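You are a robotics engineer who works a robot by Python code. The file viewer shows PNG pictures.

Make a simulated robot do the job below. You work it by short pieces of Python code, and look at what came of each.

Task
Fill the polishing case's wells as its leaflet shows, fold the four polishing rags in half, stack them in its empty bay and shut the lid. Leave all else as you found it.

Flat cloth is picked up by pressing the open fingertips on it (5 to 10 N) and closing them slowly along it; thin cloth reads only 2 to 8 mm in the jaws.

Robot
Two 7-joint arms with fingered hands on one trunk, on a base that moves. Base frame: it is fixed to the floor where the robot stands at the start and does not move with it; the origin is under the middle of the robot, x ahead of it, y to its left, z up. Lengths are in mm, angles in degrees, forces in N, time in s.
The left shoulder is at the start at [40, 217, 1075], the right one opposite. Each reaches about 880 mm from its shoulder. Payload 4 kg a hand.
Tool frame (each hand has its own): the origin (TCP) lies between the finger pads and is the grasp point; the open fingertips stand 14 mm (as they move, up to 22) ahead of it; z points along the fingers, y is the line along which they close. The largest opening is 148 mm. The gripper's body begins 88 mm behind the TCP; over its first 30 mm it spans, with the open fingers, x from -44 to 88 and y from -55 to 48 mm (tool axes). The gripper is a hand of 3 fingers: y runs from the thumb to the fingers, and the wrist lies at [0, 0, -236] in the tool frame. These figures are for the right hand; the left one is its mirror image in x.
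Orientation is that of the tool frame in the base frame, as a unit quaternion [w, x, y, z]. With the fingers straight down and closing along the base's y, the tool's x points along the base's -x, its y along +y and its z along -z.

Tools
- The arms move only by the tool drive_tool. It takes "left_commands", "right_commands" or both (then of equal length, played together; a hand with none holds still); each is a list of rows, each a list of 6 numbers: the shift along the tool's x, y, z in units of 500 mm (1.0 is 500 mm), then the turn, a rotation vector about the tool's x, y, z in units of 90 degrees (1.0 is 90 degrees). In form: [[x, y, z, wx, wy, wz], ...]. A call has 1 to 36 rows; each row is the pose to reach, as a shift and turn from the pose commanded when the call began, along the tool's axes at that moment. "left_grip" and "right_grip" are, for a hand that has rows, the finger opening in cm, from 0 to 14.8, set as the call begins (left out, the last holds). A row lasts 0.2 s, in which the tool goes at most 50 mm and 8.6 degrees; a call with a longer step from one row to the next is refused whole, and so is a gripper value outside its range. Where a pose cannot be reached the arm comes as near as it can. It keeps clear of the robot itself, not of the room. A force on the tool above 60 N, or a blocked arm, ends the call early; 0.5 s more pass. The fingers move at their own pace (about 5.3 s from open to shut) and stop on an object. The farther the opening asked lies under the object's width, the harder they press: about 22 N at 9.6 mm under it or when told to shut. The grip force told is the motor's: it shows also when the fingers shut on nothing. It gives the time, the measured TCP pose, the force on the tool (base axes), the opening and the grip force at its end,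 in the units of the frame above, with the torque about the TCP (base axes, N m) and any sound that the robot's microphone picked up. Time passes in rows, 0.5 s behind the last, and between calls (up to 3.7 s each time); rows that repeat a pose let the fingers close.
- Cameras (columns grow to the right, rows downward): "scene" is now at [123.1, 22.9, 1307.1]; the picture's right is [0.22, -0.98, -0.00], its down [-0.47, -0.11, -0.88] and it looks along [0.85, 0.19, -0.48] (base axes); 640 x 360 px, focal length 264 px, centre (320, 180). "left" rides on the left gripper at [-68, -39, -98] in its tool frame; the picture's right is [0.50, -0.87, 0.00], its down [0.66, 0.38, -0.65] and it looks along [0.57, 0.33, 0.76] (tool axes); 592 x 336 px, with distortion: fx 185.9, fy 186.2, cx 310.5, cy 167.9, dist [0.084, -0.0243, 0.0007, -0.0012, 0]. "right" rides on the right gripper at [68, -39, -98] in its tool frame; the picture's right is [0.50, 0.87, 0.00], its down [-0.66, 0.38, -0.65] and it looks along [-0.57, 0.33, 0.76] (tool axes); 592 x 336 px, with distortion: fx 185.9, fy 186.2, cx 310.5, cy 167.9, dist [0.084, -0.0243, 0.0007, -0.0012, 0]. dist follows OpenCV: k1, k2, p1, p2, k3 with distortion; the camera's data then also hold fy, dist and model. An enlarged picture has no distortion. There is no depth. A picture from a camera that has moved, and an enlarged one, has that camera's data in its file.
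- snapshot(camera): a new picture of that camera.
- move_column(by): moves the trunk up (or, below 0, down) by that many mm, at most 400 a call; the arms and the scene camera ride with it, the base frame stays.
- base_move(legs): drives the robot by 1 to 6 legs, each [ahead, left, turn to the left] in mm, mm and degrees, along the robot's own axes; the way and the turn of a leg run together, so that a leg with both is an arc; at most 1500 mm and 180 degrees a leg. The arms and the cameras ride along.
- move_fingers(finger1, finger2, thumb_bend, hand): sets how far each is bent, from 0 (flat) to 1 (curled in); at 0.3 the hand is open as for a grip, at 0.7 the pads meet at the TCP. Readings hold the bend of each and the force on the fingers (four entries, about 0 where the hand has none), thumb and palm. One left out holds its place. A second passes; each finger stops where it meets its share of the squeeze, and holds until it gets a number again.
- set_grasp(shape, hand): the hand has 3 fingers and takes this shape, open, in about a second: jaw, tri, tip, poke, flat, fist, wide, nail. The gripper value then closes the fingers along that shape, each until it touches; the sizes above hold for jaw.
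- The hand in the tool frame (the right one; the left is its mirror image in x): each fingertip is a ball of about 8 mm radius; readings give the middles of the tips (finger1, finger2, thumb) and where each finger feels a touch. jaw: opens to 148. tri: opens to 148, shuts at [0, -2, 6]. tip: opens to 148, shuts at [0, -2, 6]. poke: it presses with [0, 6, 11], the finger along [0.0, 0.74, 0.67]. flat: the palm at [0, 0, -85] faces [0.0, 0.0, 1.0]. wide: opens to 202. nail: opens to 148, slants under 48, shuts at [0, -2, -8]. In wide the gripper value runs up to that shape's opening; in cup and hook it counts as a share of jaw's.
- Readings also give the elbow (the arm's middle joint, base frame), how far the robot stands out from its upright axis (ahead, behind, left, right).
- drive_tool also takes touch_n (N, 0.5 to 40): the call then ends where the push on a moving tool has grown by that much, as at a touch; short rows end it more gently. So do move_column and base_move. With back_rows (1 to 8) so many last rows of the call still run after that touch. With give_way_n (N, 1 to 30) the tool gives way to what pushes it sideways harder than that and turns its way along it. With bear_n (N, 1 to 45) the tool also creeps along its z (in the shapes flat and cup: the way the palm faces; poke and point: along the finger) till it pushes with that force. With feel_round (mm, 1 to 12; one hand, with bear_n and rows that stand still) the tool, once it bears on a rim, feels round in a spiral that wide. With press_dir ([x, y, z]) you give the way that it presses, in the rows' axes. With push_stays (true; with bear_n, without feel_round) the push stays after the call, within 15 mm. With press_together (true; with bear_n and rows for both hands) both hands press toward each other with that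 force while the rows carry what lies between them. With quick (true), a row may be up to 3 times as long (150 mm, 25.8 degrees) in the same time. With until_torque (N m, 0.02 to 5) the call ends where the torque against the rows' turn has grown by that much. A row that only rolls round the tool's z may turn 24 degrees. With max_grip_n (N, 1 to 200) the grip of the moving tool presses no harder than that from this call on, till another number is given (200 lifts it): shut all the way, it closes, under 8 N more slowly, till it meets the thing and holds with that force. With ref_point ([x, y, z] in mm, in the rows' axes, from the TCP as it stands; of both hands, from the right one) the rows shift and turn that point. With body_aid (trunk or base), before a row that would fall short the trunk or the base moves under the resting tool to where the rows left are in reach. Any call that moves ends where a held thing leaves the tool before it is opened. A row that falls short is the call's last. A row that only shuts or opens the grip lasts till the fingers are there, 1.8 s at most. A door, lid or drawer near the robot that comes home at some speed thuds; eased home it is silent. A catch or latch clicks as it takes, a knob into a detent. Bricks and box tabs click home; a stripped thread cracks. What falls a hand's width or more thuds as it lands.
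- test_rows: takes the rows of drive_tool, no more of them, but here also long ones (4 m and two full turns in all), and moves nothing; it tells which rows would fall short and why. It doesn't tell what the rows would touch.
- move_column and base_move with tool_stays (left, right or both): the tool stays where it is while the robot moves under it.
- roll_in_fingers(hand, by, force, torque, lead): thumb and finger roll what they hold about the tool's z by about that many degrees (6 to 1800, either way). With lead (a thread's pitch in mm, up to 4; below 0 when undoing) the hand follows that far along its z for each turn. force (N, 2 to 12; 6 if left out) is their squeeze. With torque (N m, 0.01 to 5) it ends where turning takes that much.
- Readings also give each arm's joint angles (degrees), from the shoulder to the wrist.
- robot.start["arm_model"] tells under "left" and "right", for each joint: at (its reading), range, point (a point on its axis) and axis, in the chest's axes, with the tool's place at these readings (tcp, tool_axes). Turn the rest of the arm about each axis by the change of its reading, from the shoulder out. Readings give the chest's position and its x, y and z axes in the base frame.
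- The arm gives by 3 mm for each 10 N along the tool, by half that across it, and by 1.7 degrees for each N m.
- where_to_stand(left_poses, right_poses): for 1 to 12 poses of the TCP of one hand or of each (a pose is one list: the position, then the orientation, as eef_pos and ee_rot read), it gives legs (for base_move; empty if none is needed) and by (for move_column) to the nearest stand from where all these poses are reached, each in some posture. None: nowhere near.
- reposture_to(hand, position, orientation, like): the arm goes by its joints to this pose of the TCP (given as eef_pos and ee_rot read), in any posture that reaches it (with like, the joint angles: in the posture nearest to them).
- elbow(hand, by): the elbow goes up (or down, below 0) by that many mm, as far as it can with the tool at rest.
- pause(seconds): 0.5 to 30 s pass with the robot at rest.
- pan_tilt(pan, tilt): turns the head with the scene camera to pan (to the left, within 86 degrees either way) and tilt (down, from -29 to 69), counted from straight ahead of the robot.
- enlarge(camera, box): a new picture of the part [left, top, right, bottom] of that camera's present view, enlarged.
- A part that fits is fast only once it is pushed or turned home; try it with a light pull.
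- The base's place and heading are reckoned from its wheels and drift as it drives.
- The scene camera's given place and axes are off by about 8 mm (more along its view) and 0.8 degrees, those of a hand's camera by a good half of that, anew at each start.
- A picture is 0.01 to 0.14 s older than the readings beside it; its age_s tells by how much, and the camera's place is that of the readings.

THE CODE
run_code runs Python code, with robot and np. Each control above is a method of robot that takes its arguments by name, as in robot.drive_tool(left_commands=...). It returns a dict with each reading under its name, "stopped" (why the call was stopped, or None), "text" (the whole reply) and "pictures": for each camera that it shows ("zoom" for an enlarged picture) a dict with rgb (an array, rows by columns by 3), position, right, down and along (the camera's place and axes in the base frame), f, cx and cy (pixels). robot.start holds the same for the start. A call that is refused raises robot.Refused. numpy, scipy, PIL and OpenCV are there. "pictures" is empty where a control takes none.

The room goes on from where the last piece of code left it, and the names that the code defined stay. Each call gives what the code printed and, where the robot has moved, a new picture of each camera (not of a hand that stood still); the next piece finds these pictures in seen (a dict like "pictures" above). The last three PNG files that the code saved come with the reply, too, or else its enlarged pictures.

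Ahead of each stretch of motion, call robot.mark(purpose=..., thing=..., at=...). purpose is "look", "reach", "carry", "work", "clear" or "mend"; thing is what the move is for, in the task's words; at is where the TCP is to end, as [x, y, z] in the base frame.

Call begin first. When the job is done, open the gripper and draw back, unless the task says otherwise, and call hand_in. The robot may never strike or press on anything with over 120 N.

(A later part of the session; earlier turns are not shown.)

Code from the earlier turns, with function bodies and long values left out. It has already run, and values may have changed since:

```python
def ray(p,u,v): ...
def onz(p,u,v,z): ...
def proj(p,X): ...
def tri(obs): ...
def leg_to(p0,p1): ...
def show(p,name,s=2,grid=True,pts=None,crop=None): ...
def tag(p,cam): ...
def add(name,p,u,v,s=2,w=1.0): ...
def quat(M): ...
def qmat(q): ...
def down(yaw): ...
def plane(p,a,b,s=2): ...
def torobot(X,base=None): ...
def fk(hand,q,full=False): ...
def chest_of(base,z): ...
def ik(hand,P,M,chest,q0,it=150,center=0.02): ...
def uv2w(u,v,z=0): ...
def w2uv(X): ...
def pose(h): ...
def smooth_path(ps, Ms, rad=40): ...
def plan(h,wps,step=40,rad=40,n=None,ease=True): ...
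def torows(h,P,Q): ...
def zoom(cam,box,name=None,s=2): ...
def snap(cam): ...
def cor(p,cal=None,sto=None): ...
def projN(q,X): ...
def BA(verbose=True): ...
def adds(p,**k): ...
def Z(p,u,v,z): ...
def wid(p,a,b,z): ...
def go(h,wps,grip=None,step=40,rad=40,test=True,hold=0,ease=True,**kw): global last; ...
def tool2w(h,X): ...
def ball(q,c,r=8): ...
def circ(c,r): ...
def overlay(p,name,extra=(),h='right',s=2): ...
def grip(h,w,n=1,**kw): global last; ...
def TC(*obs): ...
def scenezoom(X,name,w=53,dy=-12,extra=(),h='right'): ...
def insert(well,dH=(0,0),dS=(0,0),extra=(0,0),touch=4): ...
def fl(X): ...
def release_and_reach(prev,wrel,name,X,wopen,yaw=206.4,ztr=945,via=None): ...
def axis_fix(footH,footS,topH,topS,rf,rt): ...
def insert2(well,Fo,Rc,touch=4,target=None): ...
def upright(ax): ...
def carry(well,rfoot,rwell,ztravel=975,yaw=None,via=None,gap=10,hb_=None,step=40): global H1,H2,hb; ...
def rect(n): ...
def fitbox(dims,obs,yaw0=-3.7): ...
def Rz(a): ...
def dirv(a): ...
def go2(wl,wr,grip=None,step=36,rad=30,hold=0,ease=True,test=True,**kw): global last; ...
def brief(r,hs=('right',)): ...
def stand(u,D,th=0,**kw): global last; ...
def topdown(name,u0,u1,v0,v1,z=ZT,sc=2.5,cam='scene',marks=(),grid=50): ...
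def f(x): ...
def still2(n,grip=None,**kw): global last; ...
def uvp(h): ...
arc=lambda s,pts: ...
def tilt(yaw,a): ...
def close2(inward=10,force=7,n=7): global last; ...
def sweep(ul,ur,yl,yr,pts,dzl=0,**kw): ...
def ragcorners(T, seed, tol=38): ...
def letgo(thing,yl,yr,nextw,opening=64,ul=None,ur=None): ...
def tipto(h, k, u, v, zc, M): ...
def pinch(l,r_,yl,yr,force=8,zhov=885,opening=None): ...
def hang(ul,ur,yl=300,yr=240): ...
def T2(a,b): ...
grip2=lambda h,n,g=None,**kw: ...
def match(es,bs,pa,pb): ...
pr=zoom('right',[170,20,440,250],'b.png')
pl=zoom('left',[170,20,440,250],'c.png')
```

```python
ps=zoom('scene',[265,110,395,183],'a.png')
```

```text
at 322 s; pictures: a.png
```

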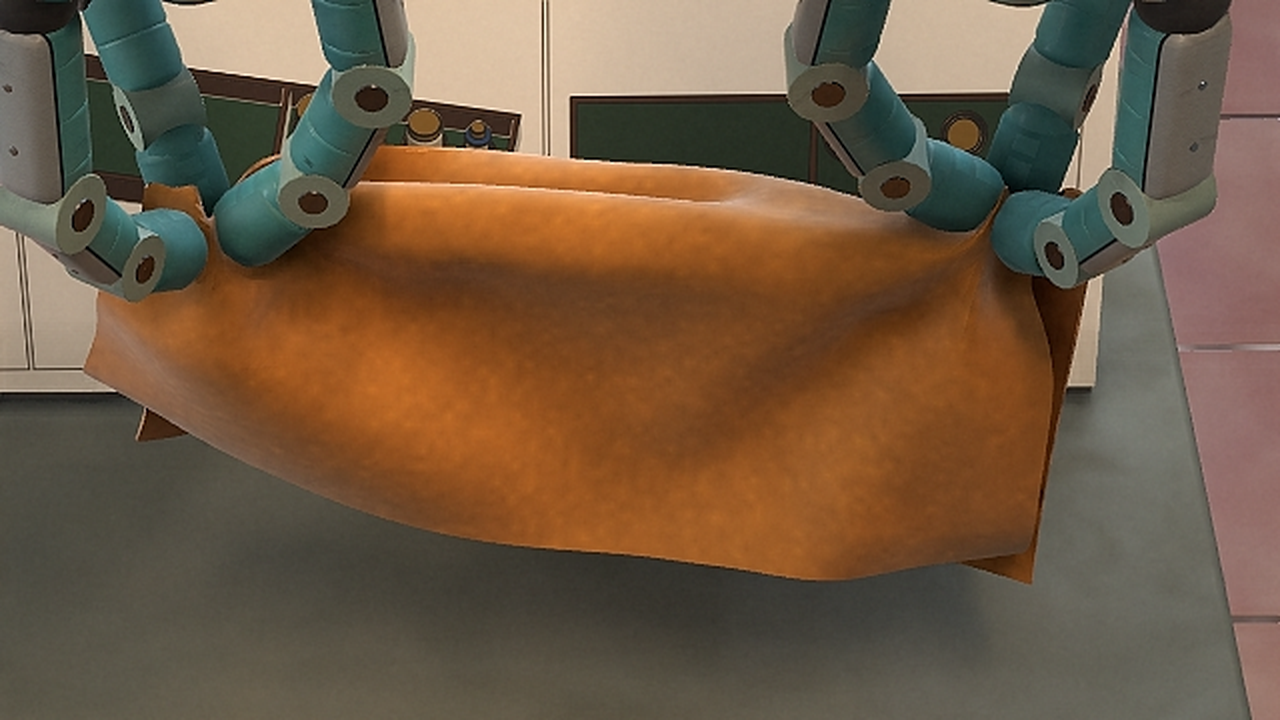

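```python
print('front L',T2((ps,84,371),(pl,630,148)))
print('back L',T2((ps,136,441),(pl,600,178)))
print('back R',T2((ps,1031,583),(pr,683,188)))
print('front R',T2((ps,1029,552),(pr,676,207)))
print(uvp('left'),uvp('right'))
```

```text
front L (array([476.5, 252. , 901.8]), ([1.7, 1.7],))
back L (array([488.9, 243.9, 885.1]), ([2.4, 2.4],))
back R (array([715.3, 212.1, 864.4]), ([0.7, 0.7],))
front R (array([713. , 214.1, 874.8]), ([1.4, 1.4],))
[514.6 239.9 971.9] [699.8 239.9 971.6]
at 322 s; pictures: none, as the robot has not moved
```

```python
go2([(uv2w(515,232,952),tilt(300,18))],[(uv2w(699,232,955),tilt(240,30))],step=20,hold=1)
ps=zoom('scene',[265,110,395,183],'a.png'); pr=zoom('right',[170,20,440,250],'b.png'); pl=zoom('left',[170,20,440,250],'c.png')
```

```text
t 323.5 stopped: None []
  left uv [515.5 231.6 952.4] F [-0.4, 0.5, -0.2] w 5.4 gf 19.9 ff [0.0, 0.1, 0.0, 0.0, 0.0, 0.1] 
    tips [[-11.3, 8.0, 3.2], [7.2, 9.7, 5.3], [-0.4, -4.3, 5.0]] q [95.0, 26.0, -94.0, 104.0, -135.0, 100.0, 78.0] chest z 1165.4
  right uv [699.  231.  955.5] F [-0.4, -1.0, -0.4] w 15.8 gf 19.8 ff [0.0, 0.0, 0.1, 0.1, 0.0, 0.1] 
    tips [[8.4, 5.5, 2.4], [-6.5, 2.7, 1.0], [0.3, -8.1, 1.4]] q [95.0, 29.0, -97.0, 116.0, -149.0, 99.0, 90.0] chest z 1165.4
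at 324 s; pictures: scene, right, left, a.png, b.png, c.png
```

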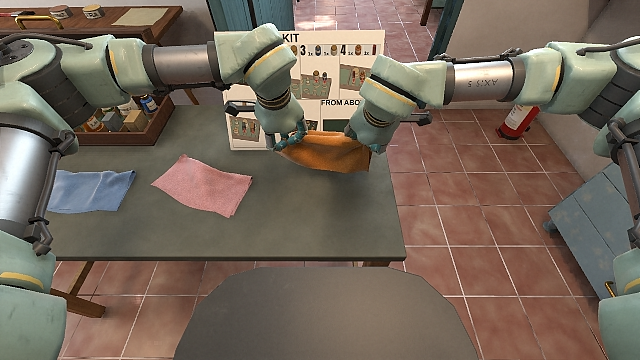

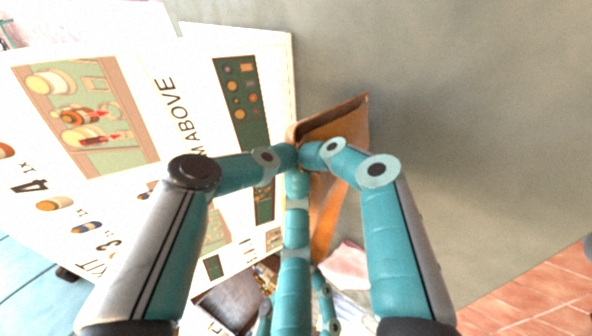

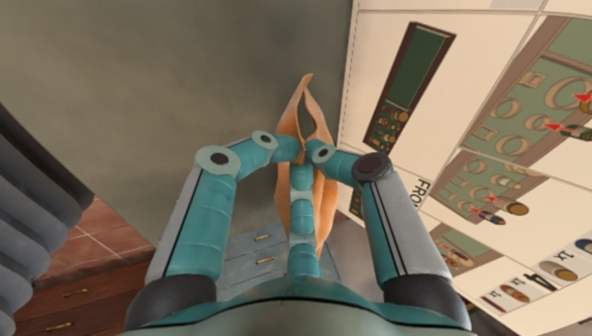

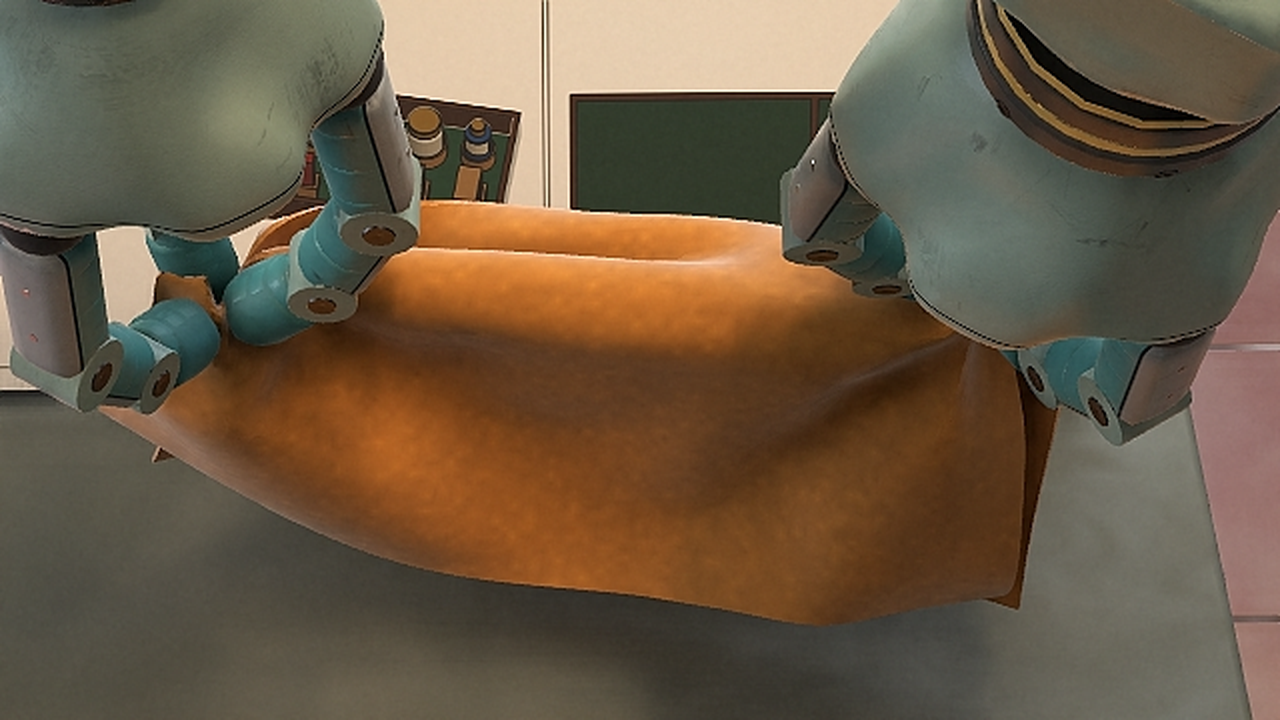

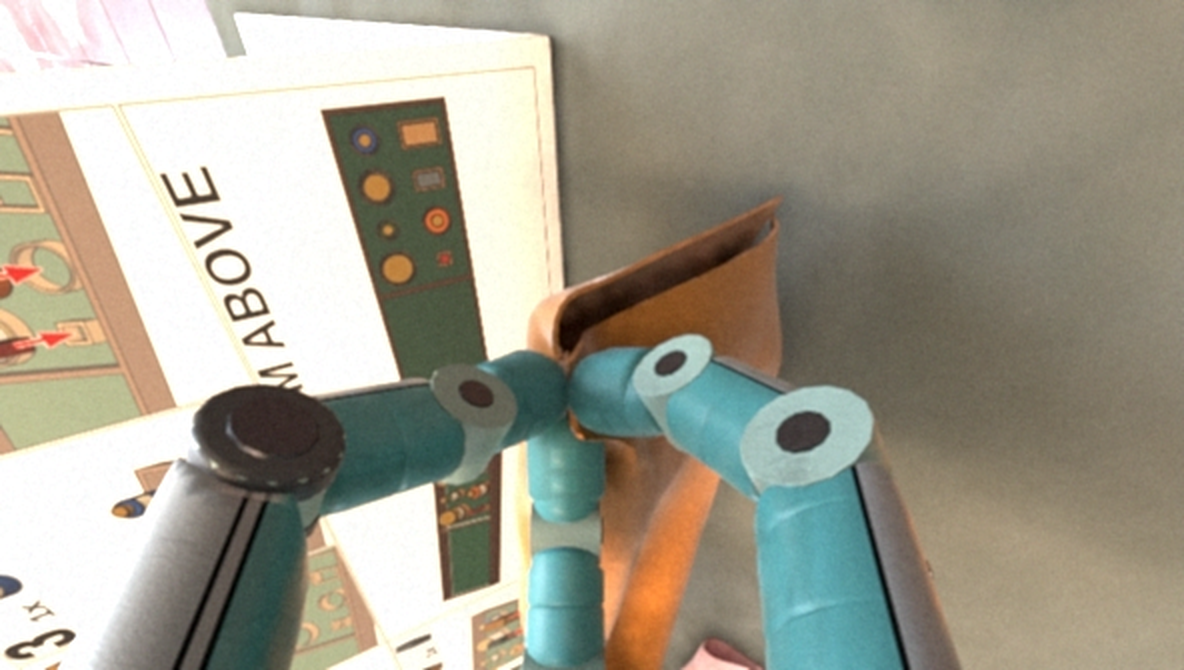

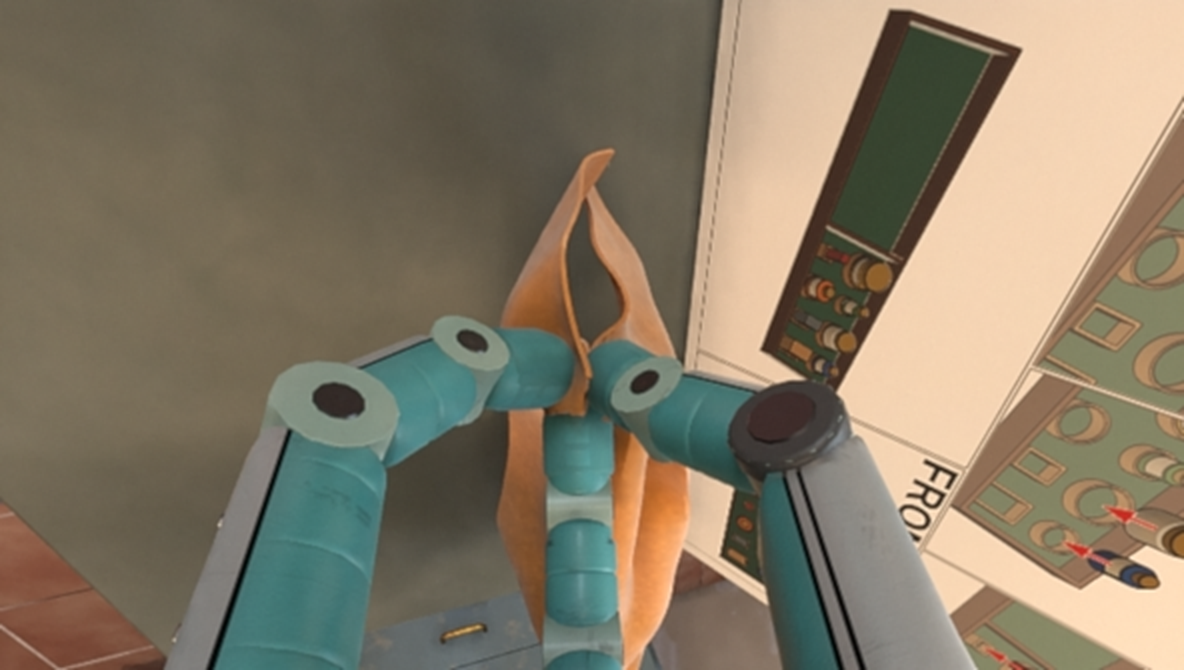

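```python
pts=[(228,934,0),(185,919,1),(140,896,2),(108,870,3),(92,849,4)]
go2([(uv2w(515,v,z-[8,14,14,8,3][k]),tilt(300,[18,18,17,15,12][k])) for v,z,k in pts],[(uv2w(699,v,z),tilt(240,[28,25,20,16,12][k])) for v,z,k in pts],step=20,rad=20)
td=topdown('a.png',430,800,20,330,sc=3)
pr=zoom('right',[130,20,440,250],'b.png'); pl=zoom('left',[170,20,480,250],'c.png')
```

```text
t 326.5 stopped: None []
  left uv [515.   92.3 845.9] F [0.3, 0.5, 0.5] w 5.4 gf 20.0 ff [0.0, 0.1, 0.0, 0.0, 0.0, 0.0] 
    tips [[-11.3, 8.0, 3.2], [7.2, 9.7, 5.3], [-0.4, -4.3, 5.0]] q [82.0, 28.0, -100.0, 127.0, -148.0, 104.0, 98.0] chest z 1165.4
  right uv [699.6  92.4 848.8] F [-1.0, -0.1, -0.4] w 15.8 gf 20.3 ff [0.1, 0.0, 0.0, 0.0, 0.0, 0.1] 
    tips [[8.4, 5.5, 2.4], [-6.5, 2.7, 1.0], [0.3, -8.1, 1.4]] q [83.0, 30.0, -100.0, 128.0, -148.0, 104.0, 99.0] chest z 1165.4
at 326 s; pictures: scene, right, left, a.png, b.png, c.png
```

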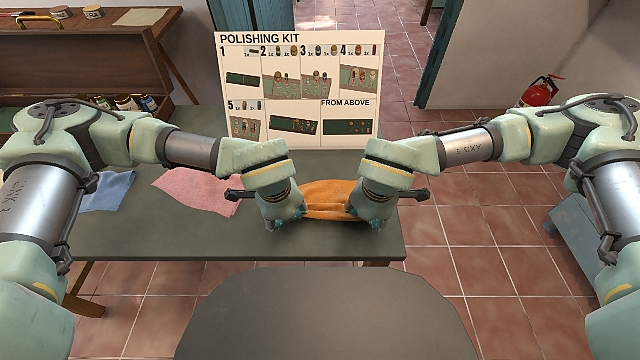

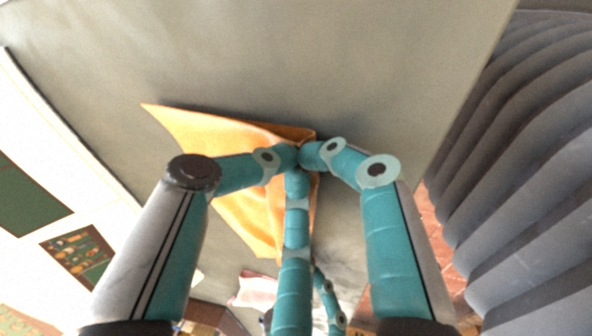

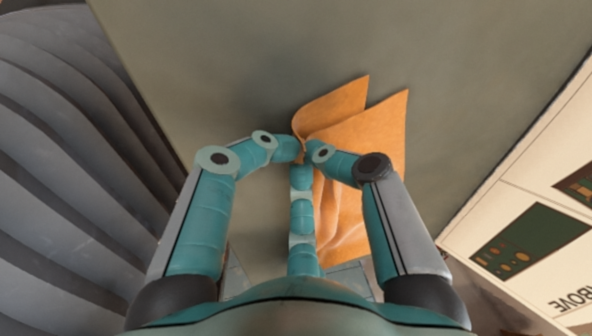

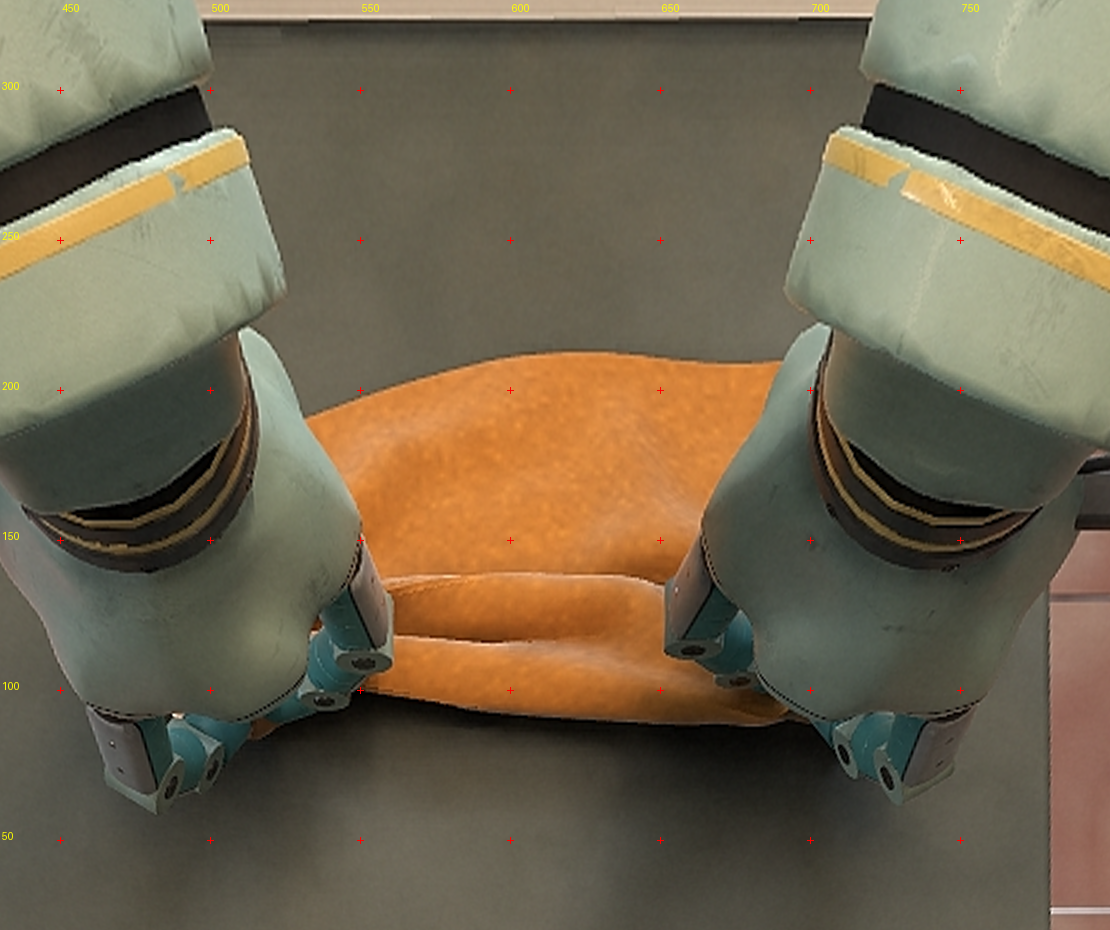

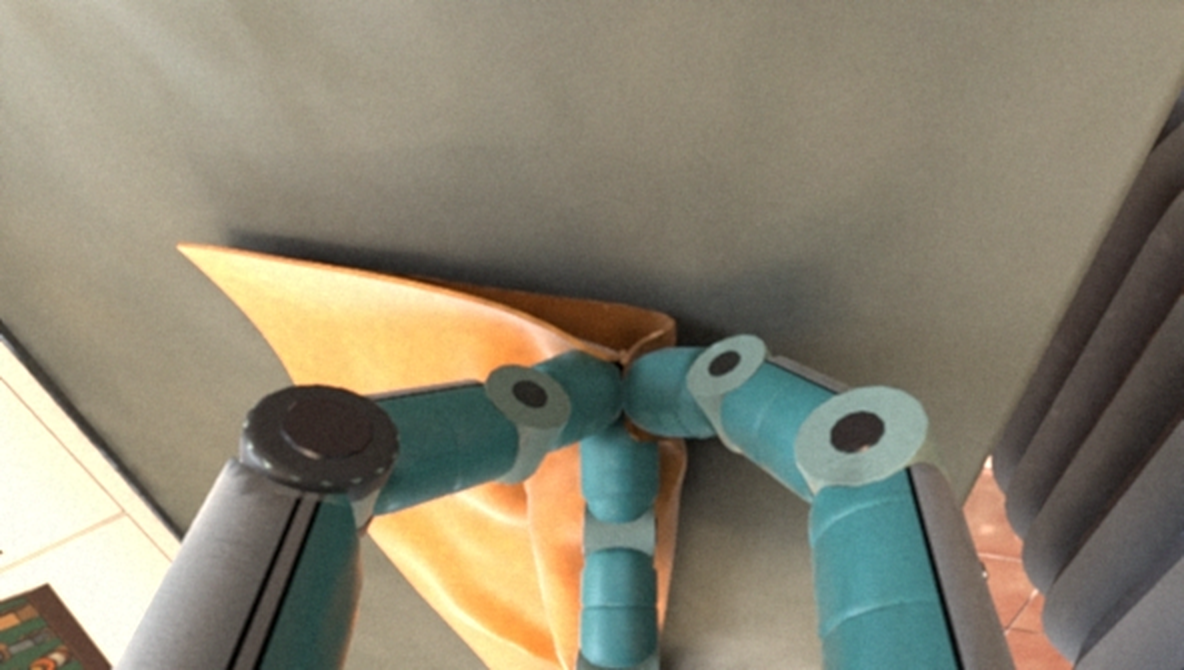

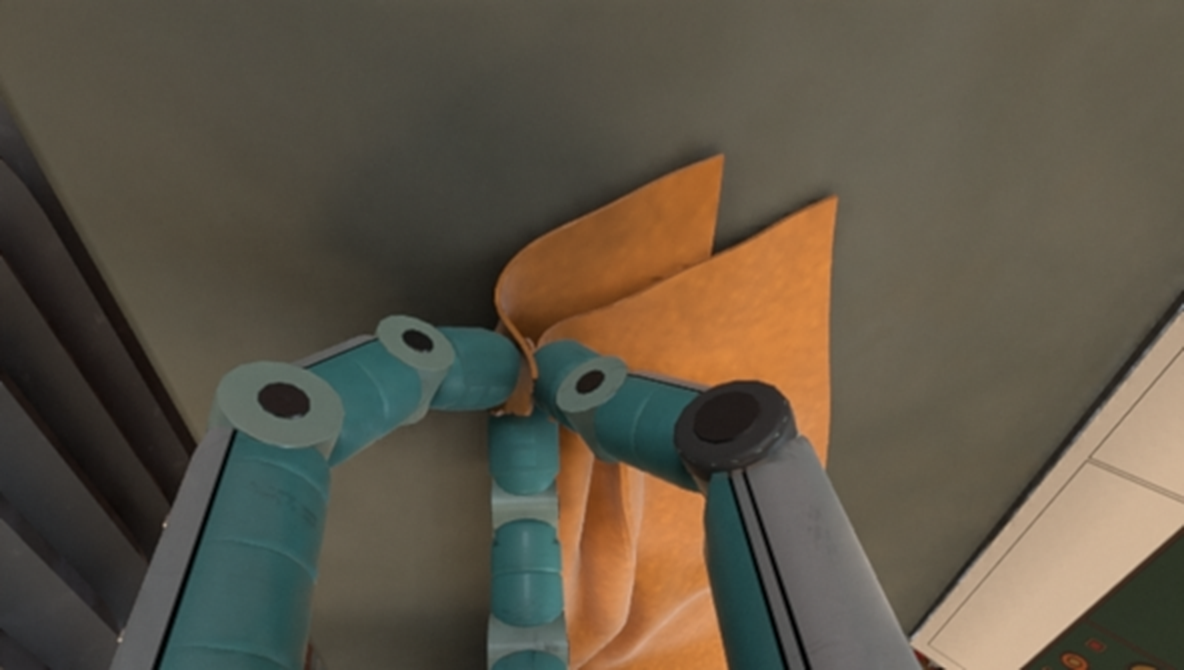

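```python
robot.mark(purpose="clear", thing="orange polishing rag", at=fl(uv2w(715,140,925)))
still2(1,grip=44)
go2([(uv2w(514,92,885),tilt(300,8)),(uv2w(505,140,925),tilt(300,-5))],[(uv2w(700,92,885),tilt(240,8)),(uv2w(715,140,925),tilt(240,-5))],grip=62,step=28,rad=20,hold=1)
td=topdown('a.png',430,800,20,280,sc=3)
pr=zoom('right',[150,30,440,250],'b.png'); pl=zoom('left',[170,30,460,250],'c.png')
```

```text
t 327.6 stopped: None []
  left uv [514.6  92.7 845.5] F [-0.3, 0.6, 0.3] w 45.8 gf 0.1 ff [0.1, 0.0, 0.0, 0.0, 0.0, 0.0] 
    tips [[-26.2, 15.2, 6.1], [26.6, 15.4, 5.4], [0.1, -30.2, 5.8]] q [82.0, 28.0, -100.0, 127.0, -148.0, 103.0, 98.0] chest z 1165.4
  right uv [699.7  92.7 848.6] F [-0.3, -0.2, -0.3] w 43.5 gf 0.0 ff [0.0, 0.0, 0.0, 0.0, 0.0, 0.0] 
    tips [[27.2, 15.6, 6.2], [-26.5, 14.7, 6.6], [0.2, -30.4, 6.1]] q [83.0, 30.0, -100.0, 128.0, -148.0, 103.0, 99.0] chest z 1165.4
t 329.3 stopped: None []
  left uv [504.9 139.4 925.3] F [-0.2, 0.1, 0.4] w 62.1 gf 0.2 ff [0.0, 0.0, 0.0, 0.1, 0.1, 0.0] 
    tips [[-33.1, 18.9, 5.9], [33.5, 20.1, 5.6], [-0.5, -38.7, 6.1]] q [91.0, 28.0, -92.0, 105.0, -119.0, 108.0, 72.0] chest z 1165.3
  right uv [715.  140.3 925.4] F [-0.4, 0.4, -0.2] w 61.1 gf 0.0 ff [0.0, 0.0, 0.0, 0.0, 0.0, 0.1] 
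    tips [[34.0, 18.8, 6.1], [-33.9, 19.9, 5.8], [0.3, -38.8, 5.8]] q [92.0, 30.0, -93.0, 106.0, -119.0, 108.0, 71.0] chest z 1165.3
at 329 s; pictures: scene, right, left, a.png, b.png, c.png
```

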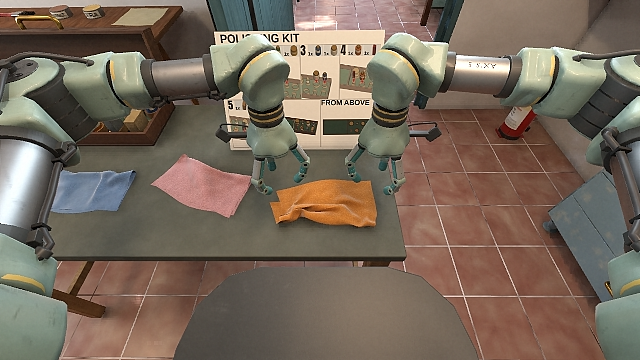

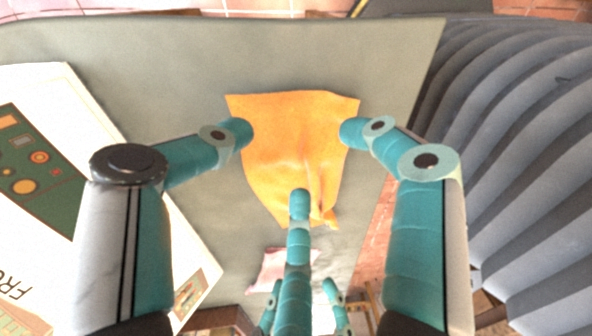

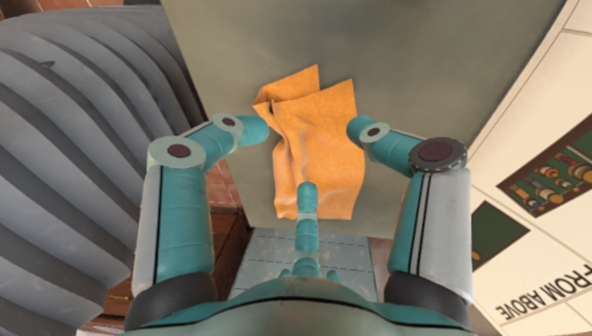

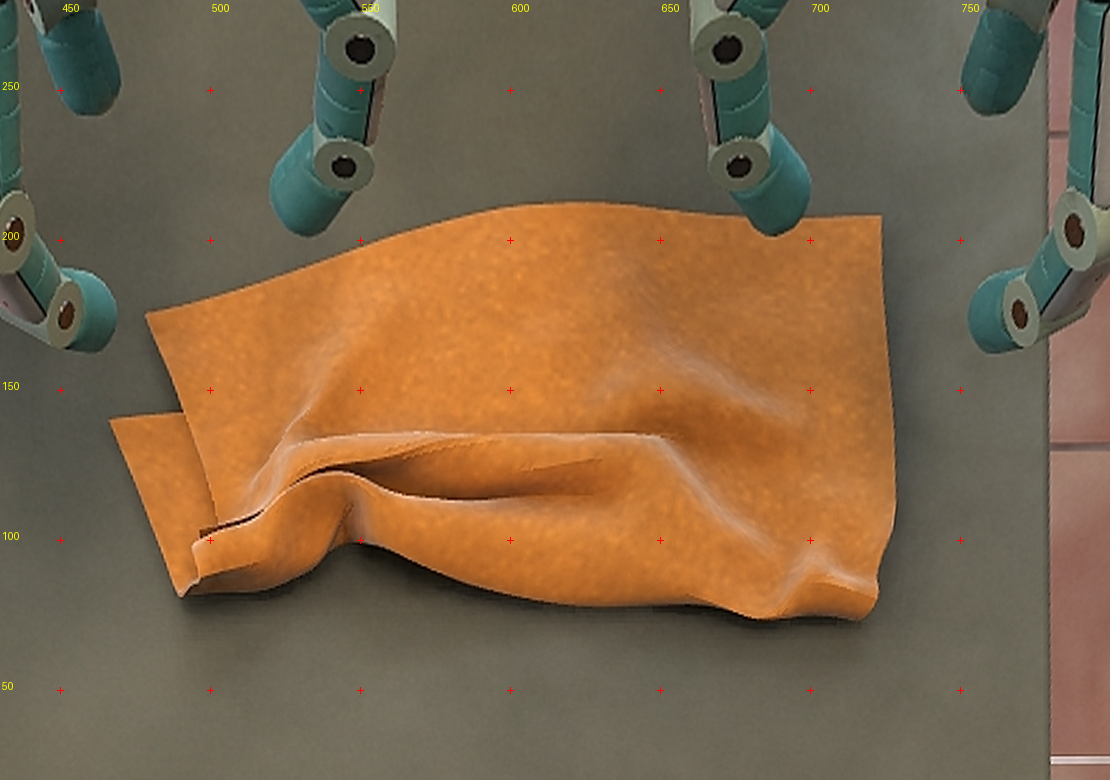

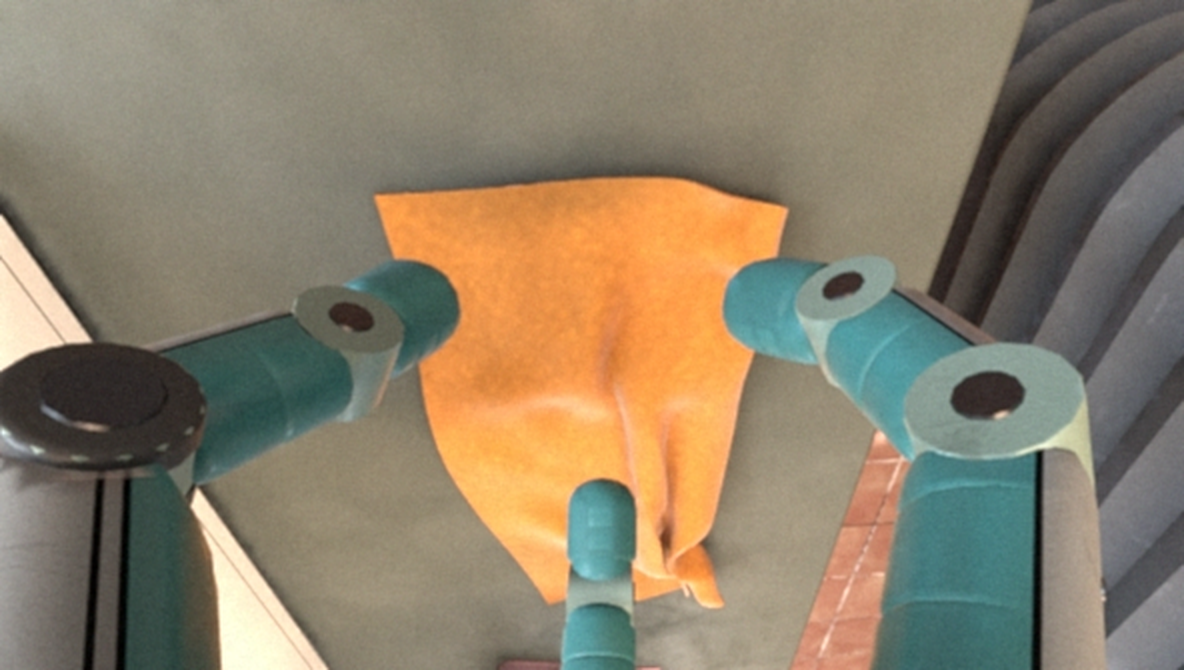

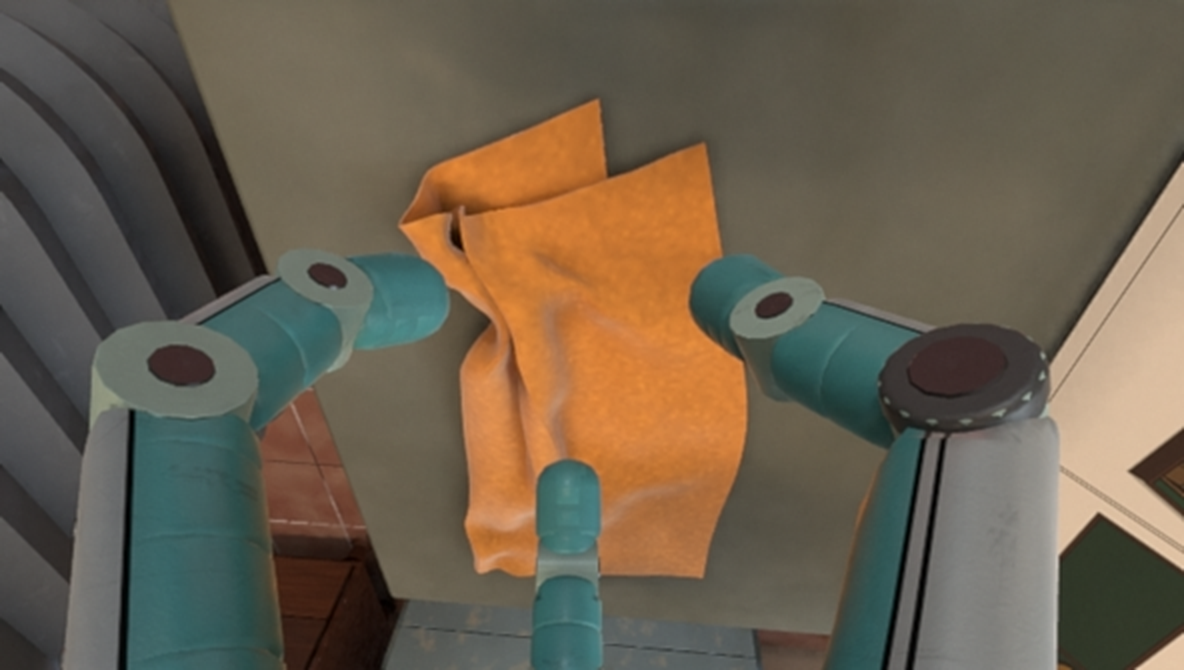

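```python
robot.mark(purpose="mend", thing="orange polishing rag", at=fl(tipto('left',0,490,240,829,tilt(295,16))[0]))
ML=tilt(295,16)
go('left',[tipto('left',0,505,160,868,ML),tipto('left',0,505,160,828.5,ML)],step=24,rad=15)
go('left',[tipto('left',0,490,240,828.5,ML)],step=9,ease=False)
td=topdown('a.png',430,800,20,300,sc=3); pl=zoom('left',[130,30,460,280],'c.png')
```

```text
t 331.1 stopped: None []
  left uv [526.5 188.5 843.4] F [-1.2, -0.6, 3.4] w 62.2 gf 0.2 ff [0.1, 0.0, 0.0, 0.1, 0.0, 0.0] 
    tips [[-33.1, 18.9, 5.9], [33.5, 20.1, 5.6], [-0.5, -38.7, 6.1]] q [84.0, 25.0, -99.0, 109.0, -145.0, 96.0, 84.0] chest z 1165.4
t 333.7 stopped: None []
  left uv [513.  267.5 843.7] F [0.6, -3.7, 4.6] w 62.1 gf 0.1 ff [0.8, 0.0, 0.1, 0.1, 0.0, 0.0] 
    tips [[-34.0, 19.5, 6.6], [33.5, 20.1, 5.6], [-0.5, -38.7, 6.1]] q [83.0, 23.0, -97.0, 90.0, -138.0, 89.0, 70.0] chest z 1165.4
at 334 s; pictures: scene, left, a.png, c.png
```

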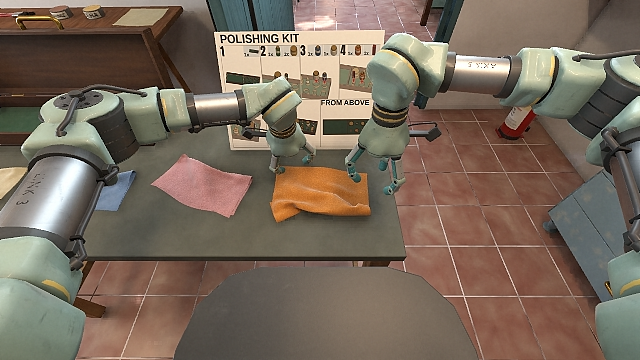

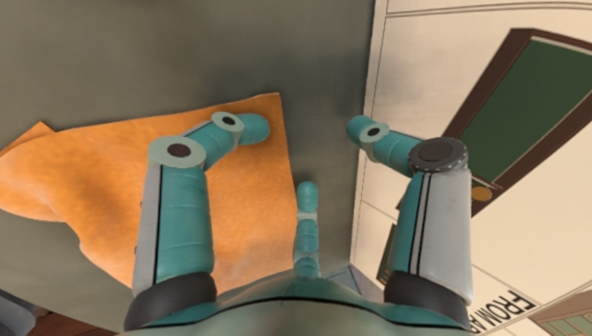

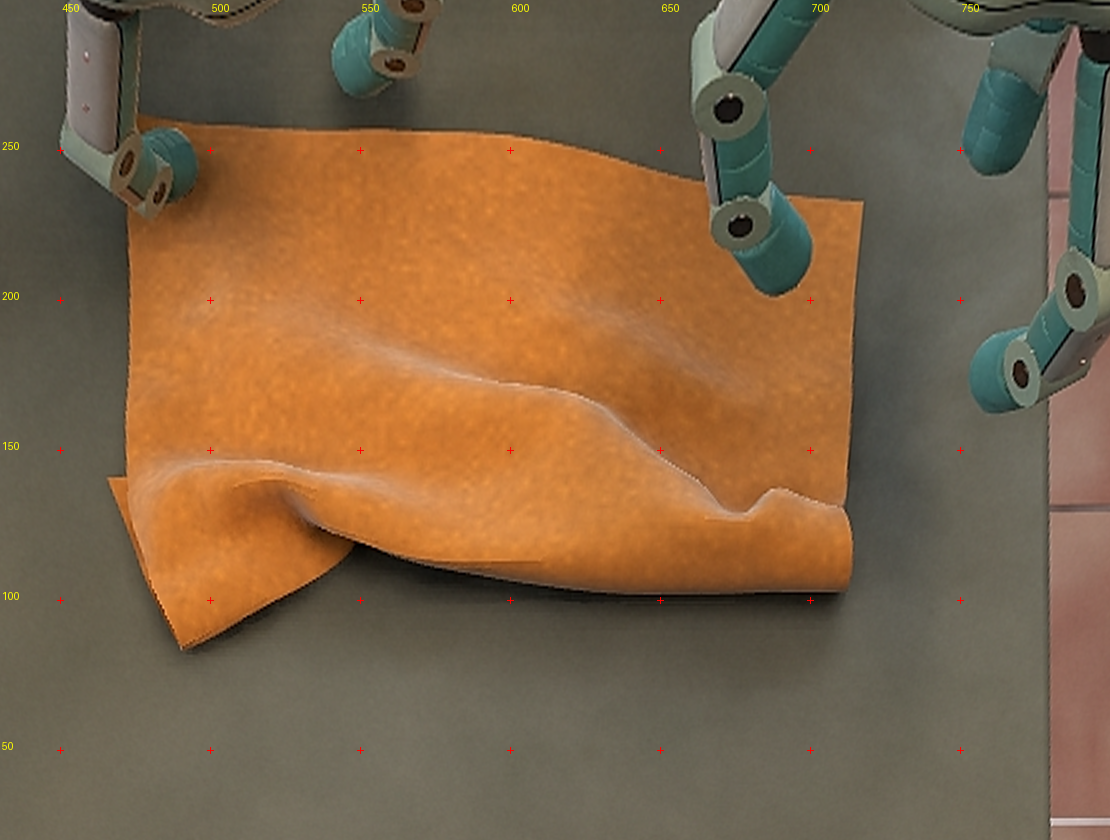

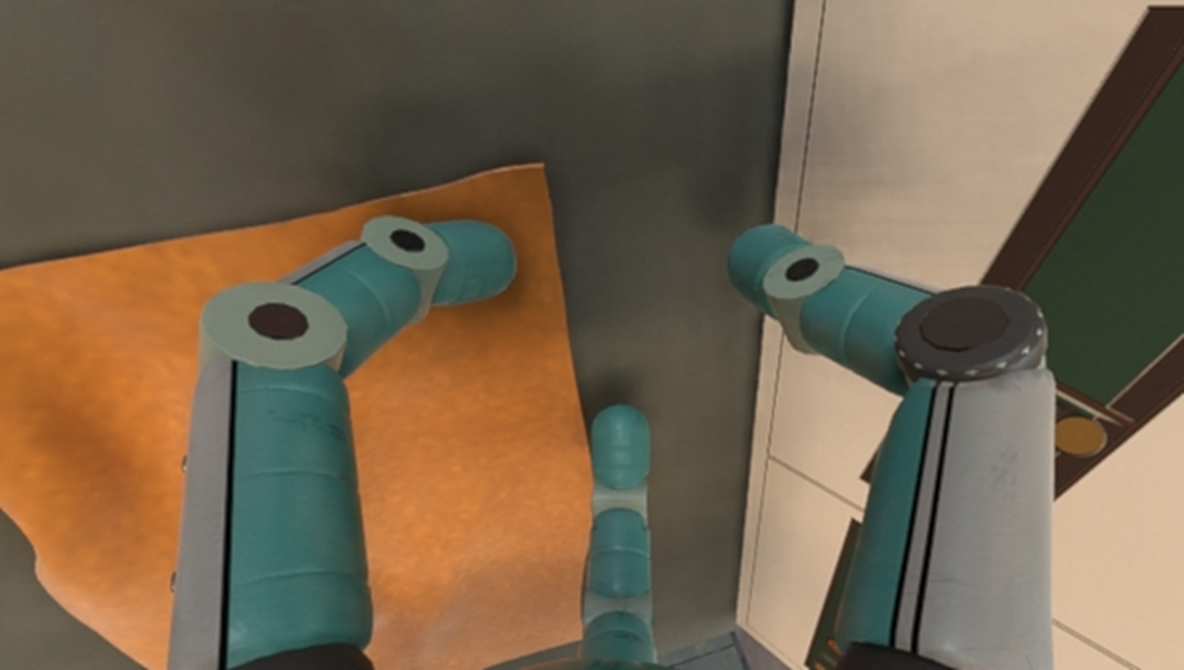

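```python
ML=tilt(297,14); MR=tilt(240,14)
robot.mark(purpose="mend", thing="orange polishing rag", at=fl(tipto('left',0,513,40,830,ML)[0]))
go2([tipto('left',0,490,232,862,ML),tipto('left',0,492,136,872,ML),tipto('left',0,492,135,830,ML)],[tipto('right',0,700,136,880,MR),tipto('right',0,693,140,865,MR),tipto('right',0,693,140,830,MR)],step=24,rad=18)
go2([tipto('left',0,505,75,830,ML)],[tipto('right',0,699,113,830,MR)],step=8,ease=False)
td=topdown('a.png',430,800,-10,270,sc=3); pl=zoom('left',[130,30,460,280],'c.png'); pr=zoom('right',[130,30,460,280],'b.png')
```

```text
t 336.0 stopped: None []
  left uv [512.3 165.6 843.6] F [-0.9, 0.3, 3.3] w 62.1 gf 0.0 ff [0.1, 0.0, 0.1, 0.1, 0.0, 0.0] 
    tips [[-32.8, 18.0, 4.9], [33.5, 20.1, 5.6], [-0.5, -38.7, 6.1]] q [83.0, 28.0, -99.0, 114.0, -144.0, 96.0, 87.0] chest z 1166.8
  right uv [672.8 169.9 844.5] F [0.1, -1.5, 3.2] w 61.4 gf 0.1 ff [0.0, 0.1, 0.1, 0.0, 0.1, 0.0] 
    tips [[34.0, 18.8, 6.1], [-33.9, 19.9, 5.8], [0.3, -38.8, 5.8]] q [83.0, 24.0, -99.0, 111.0, -144.0, 98.0, 90.0] chest z 1166.8
t 338.3 stopped: None []
  left uv [526.3 106.6 843.5] F [-0.2, 3.7, 6.1] w 61.8 gf 0.1 ff [0.0, 0.1, 0.1, 0.0, 0.0, 0.1] 
    tips [[-32.9, 17.8, 5.7], [33.5, 20.1, 5.6], [-0.5, -38.7, 6.1]] q [83.0, 26.0, -101.0, 124.0, -149.0, 102.0, 96.0] chest z 1166.8
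  right uv [678.4 145.5 844.1] F [-0.7, 1.7, 4.3] w 61.0 gf 0.0 ff [0.1, 0.0, 0.1, 0.0, 0.0, 0.0] 
    tips [[31.9, 19.4, 5.9], [-33.9, 19.9, 5.8], [0.3, -38.8, 5.8]] q [83.0, 26.0, -99.0, 117.0, -146.0, 100.0, 94.0] chest z 1166.8
at 338 s; pictures: scene, right, left, a.png, c.png, b.png
```

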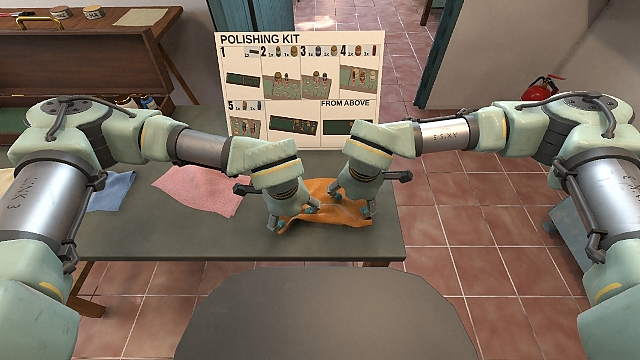

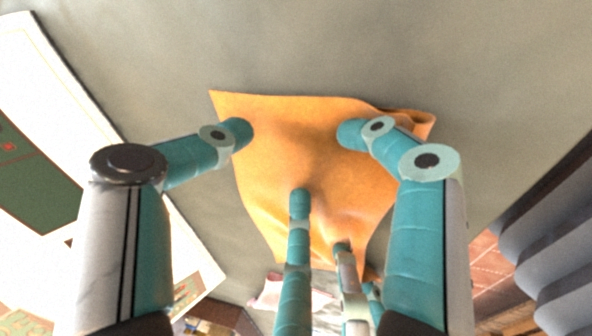

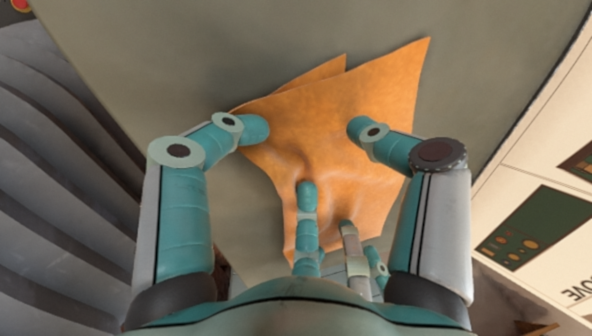

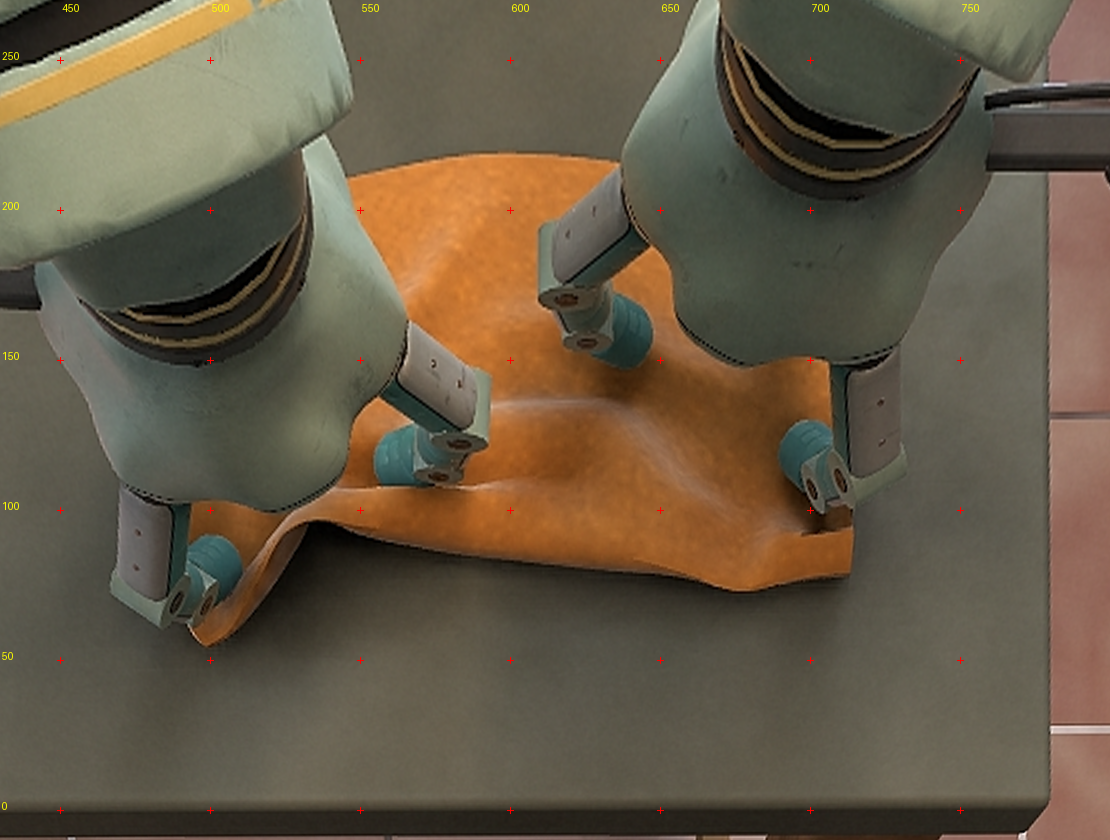

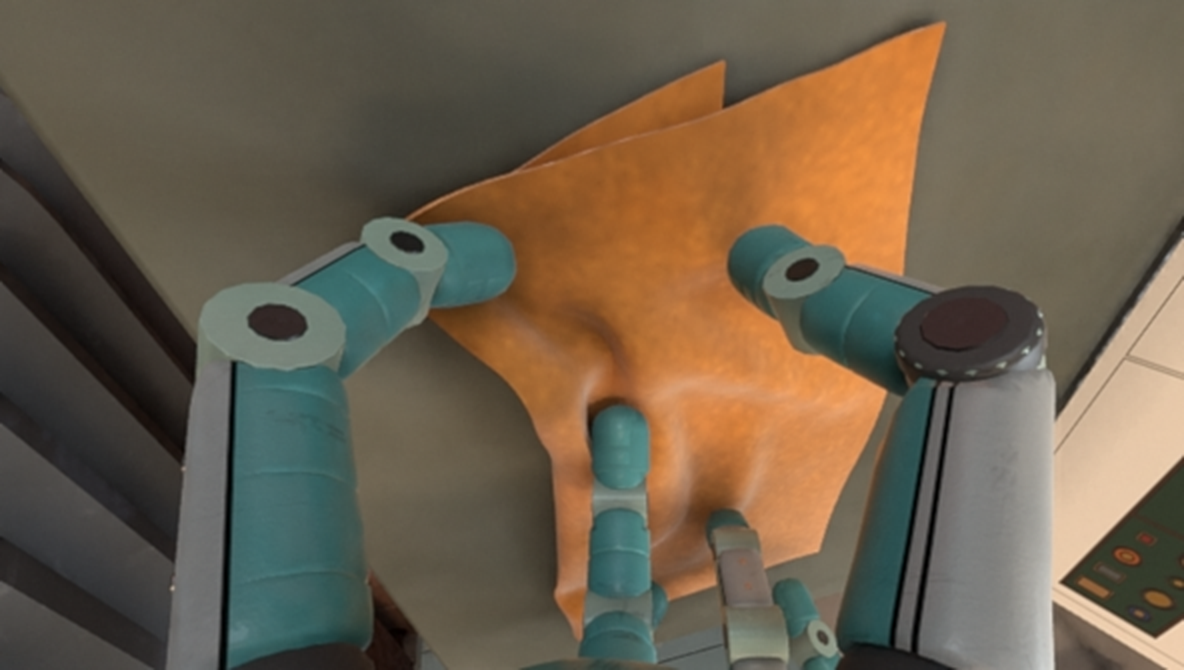

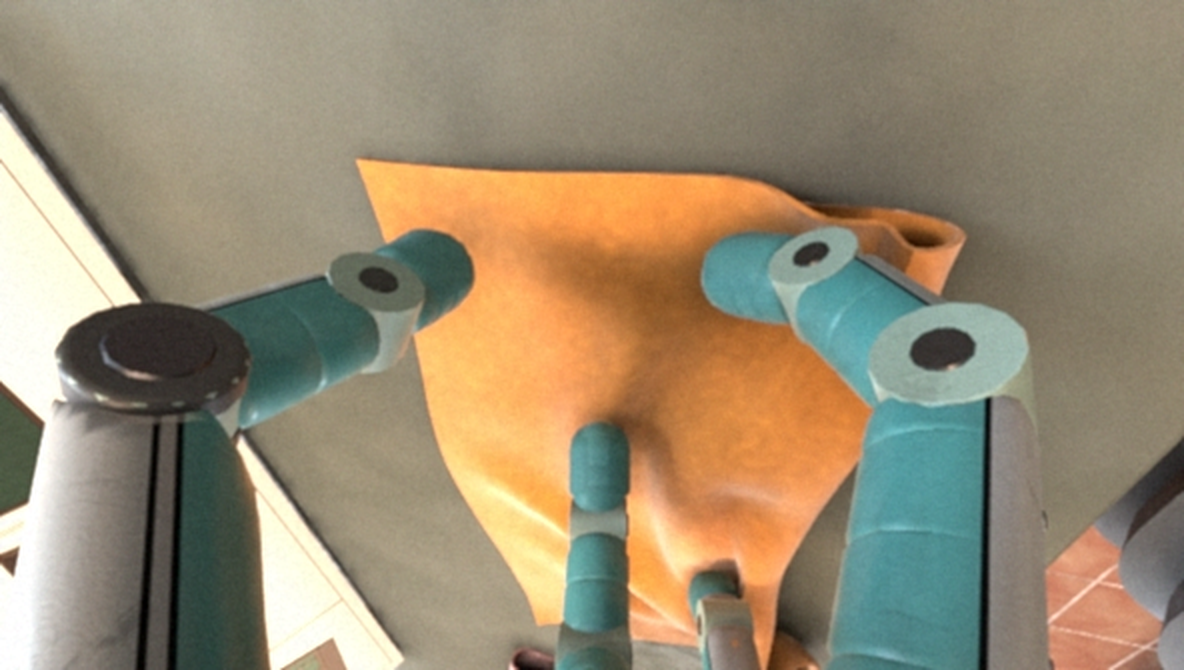

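```python
print(w2uv(Z(pl,944,22,822)),w2uv(Z(pl,724,60,820)),w2uv(Z(pr,357,158,821)))
go2([tipto('left',0,484,58,830.5,ML)],[tipto('right',0,708,102,830.5,MR)],step=7,ease=False)
td=topdown('a.png',430,800,-10,270,sc=3); pl=zoom('left',[130,10,460,280],'c.png'); pr=zoom('right',[130,30,460,280],'b.png')
```

```text
[467.4 193.  822. ] [470.4 139.6 820. ] [712.  212.3 821. ]
t 340.2 stopped: None []
  left uv [507.   85.6 843.7] F [4.4, 2.6, 6.0] w 61.8 gf 0.1 ff [0.0, 0.1, 0.0, 0.0, 0.0, 0.1] 
    tips [[-32.7, 20.5, 6.2], [33.5, 20.1, 5.6], [-0.5, -38.7, 6.1]] q [83.0, 30.0, -102.0, 130.0, -151.0, 103.0, 98.0] chest z 1166.8
  right uv [689.6 132.  845.2] F [-2.9, 2.1, 4.8] w 61.4 gf 0.1 ff [0.1, 0.1, 0.0, 0.0, 0.0, 0.0] 
    tips [[32.8, 21.8, 5.2], [-33.9, 19.9, 5.8], [0.3, -38.8, 5.8]] q [83.0, 28.0, -99.0, 120.0, -147.0, 100.0, 95.0] chest z 1166.8
at 340 s; pictures: scene, right, left, a.png, c.png, b.png
```

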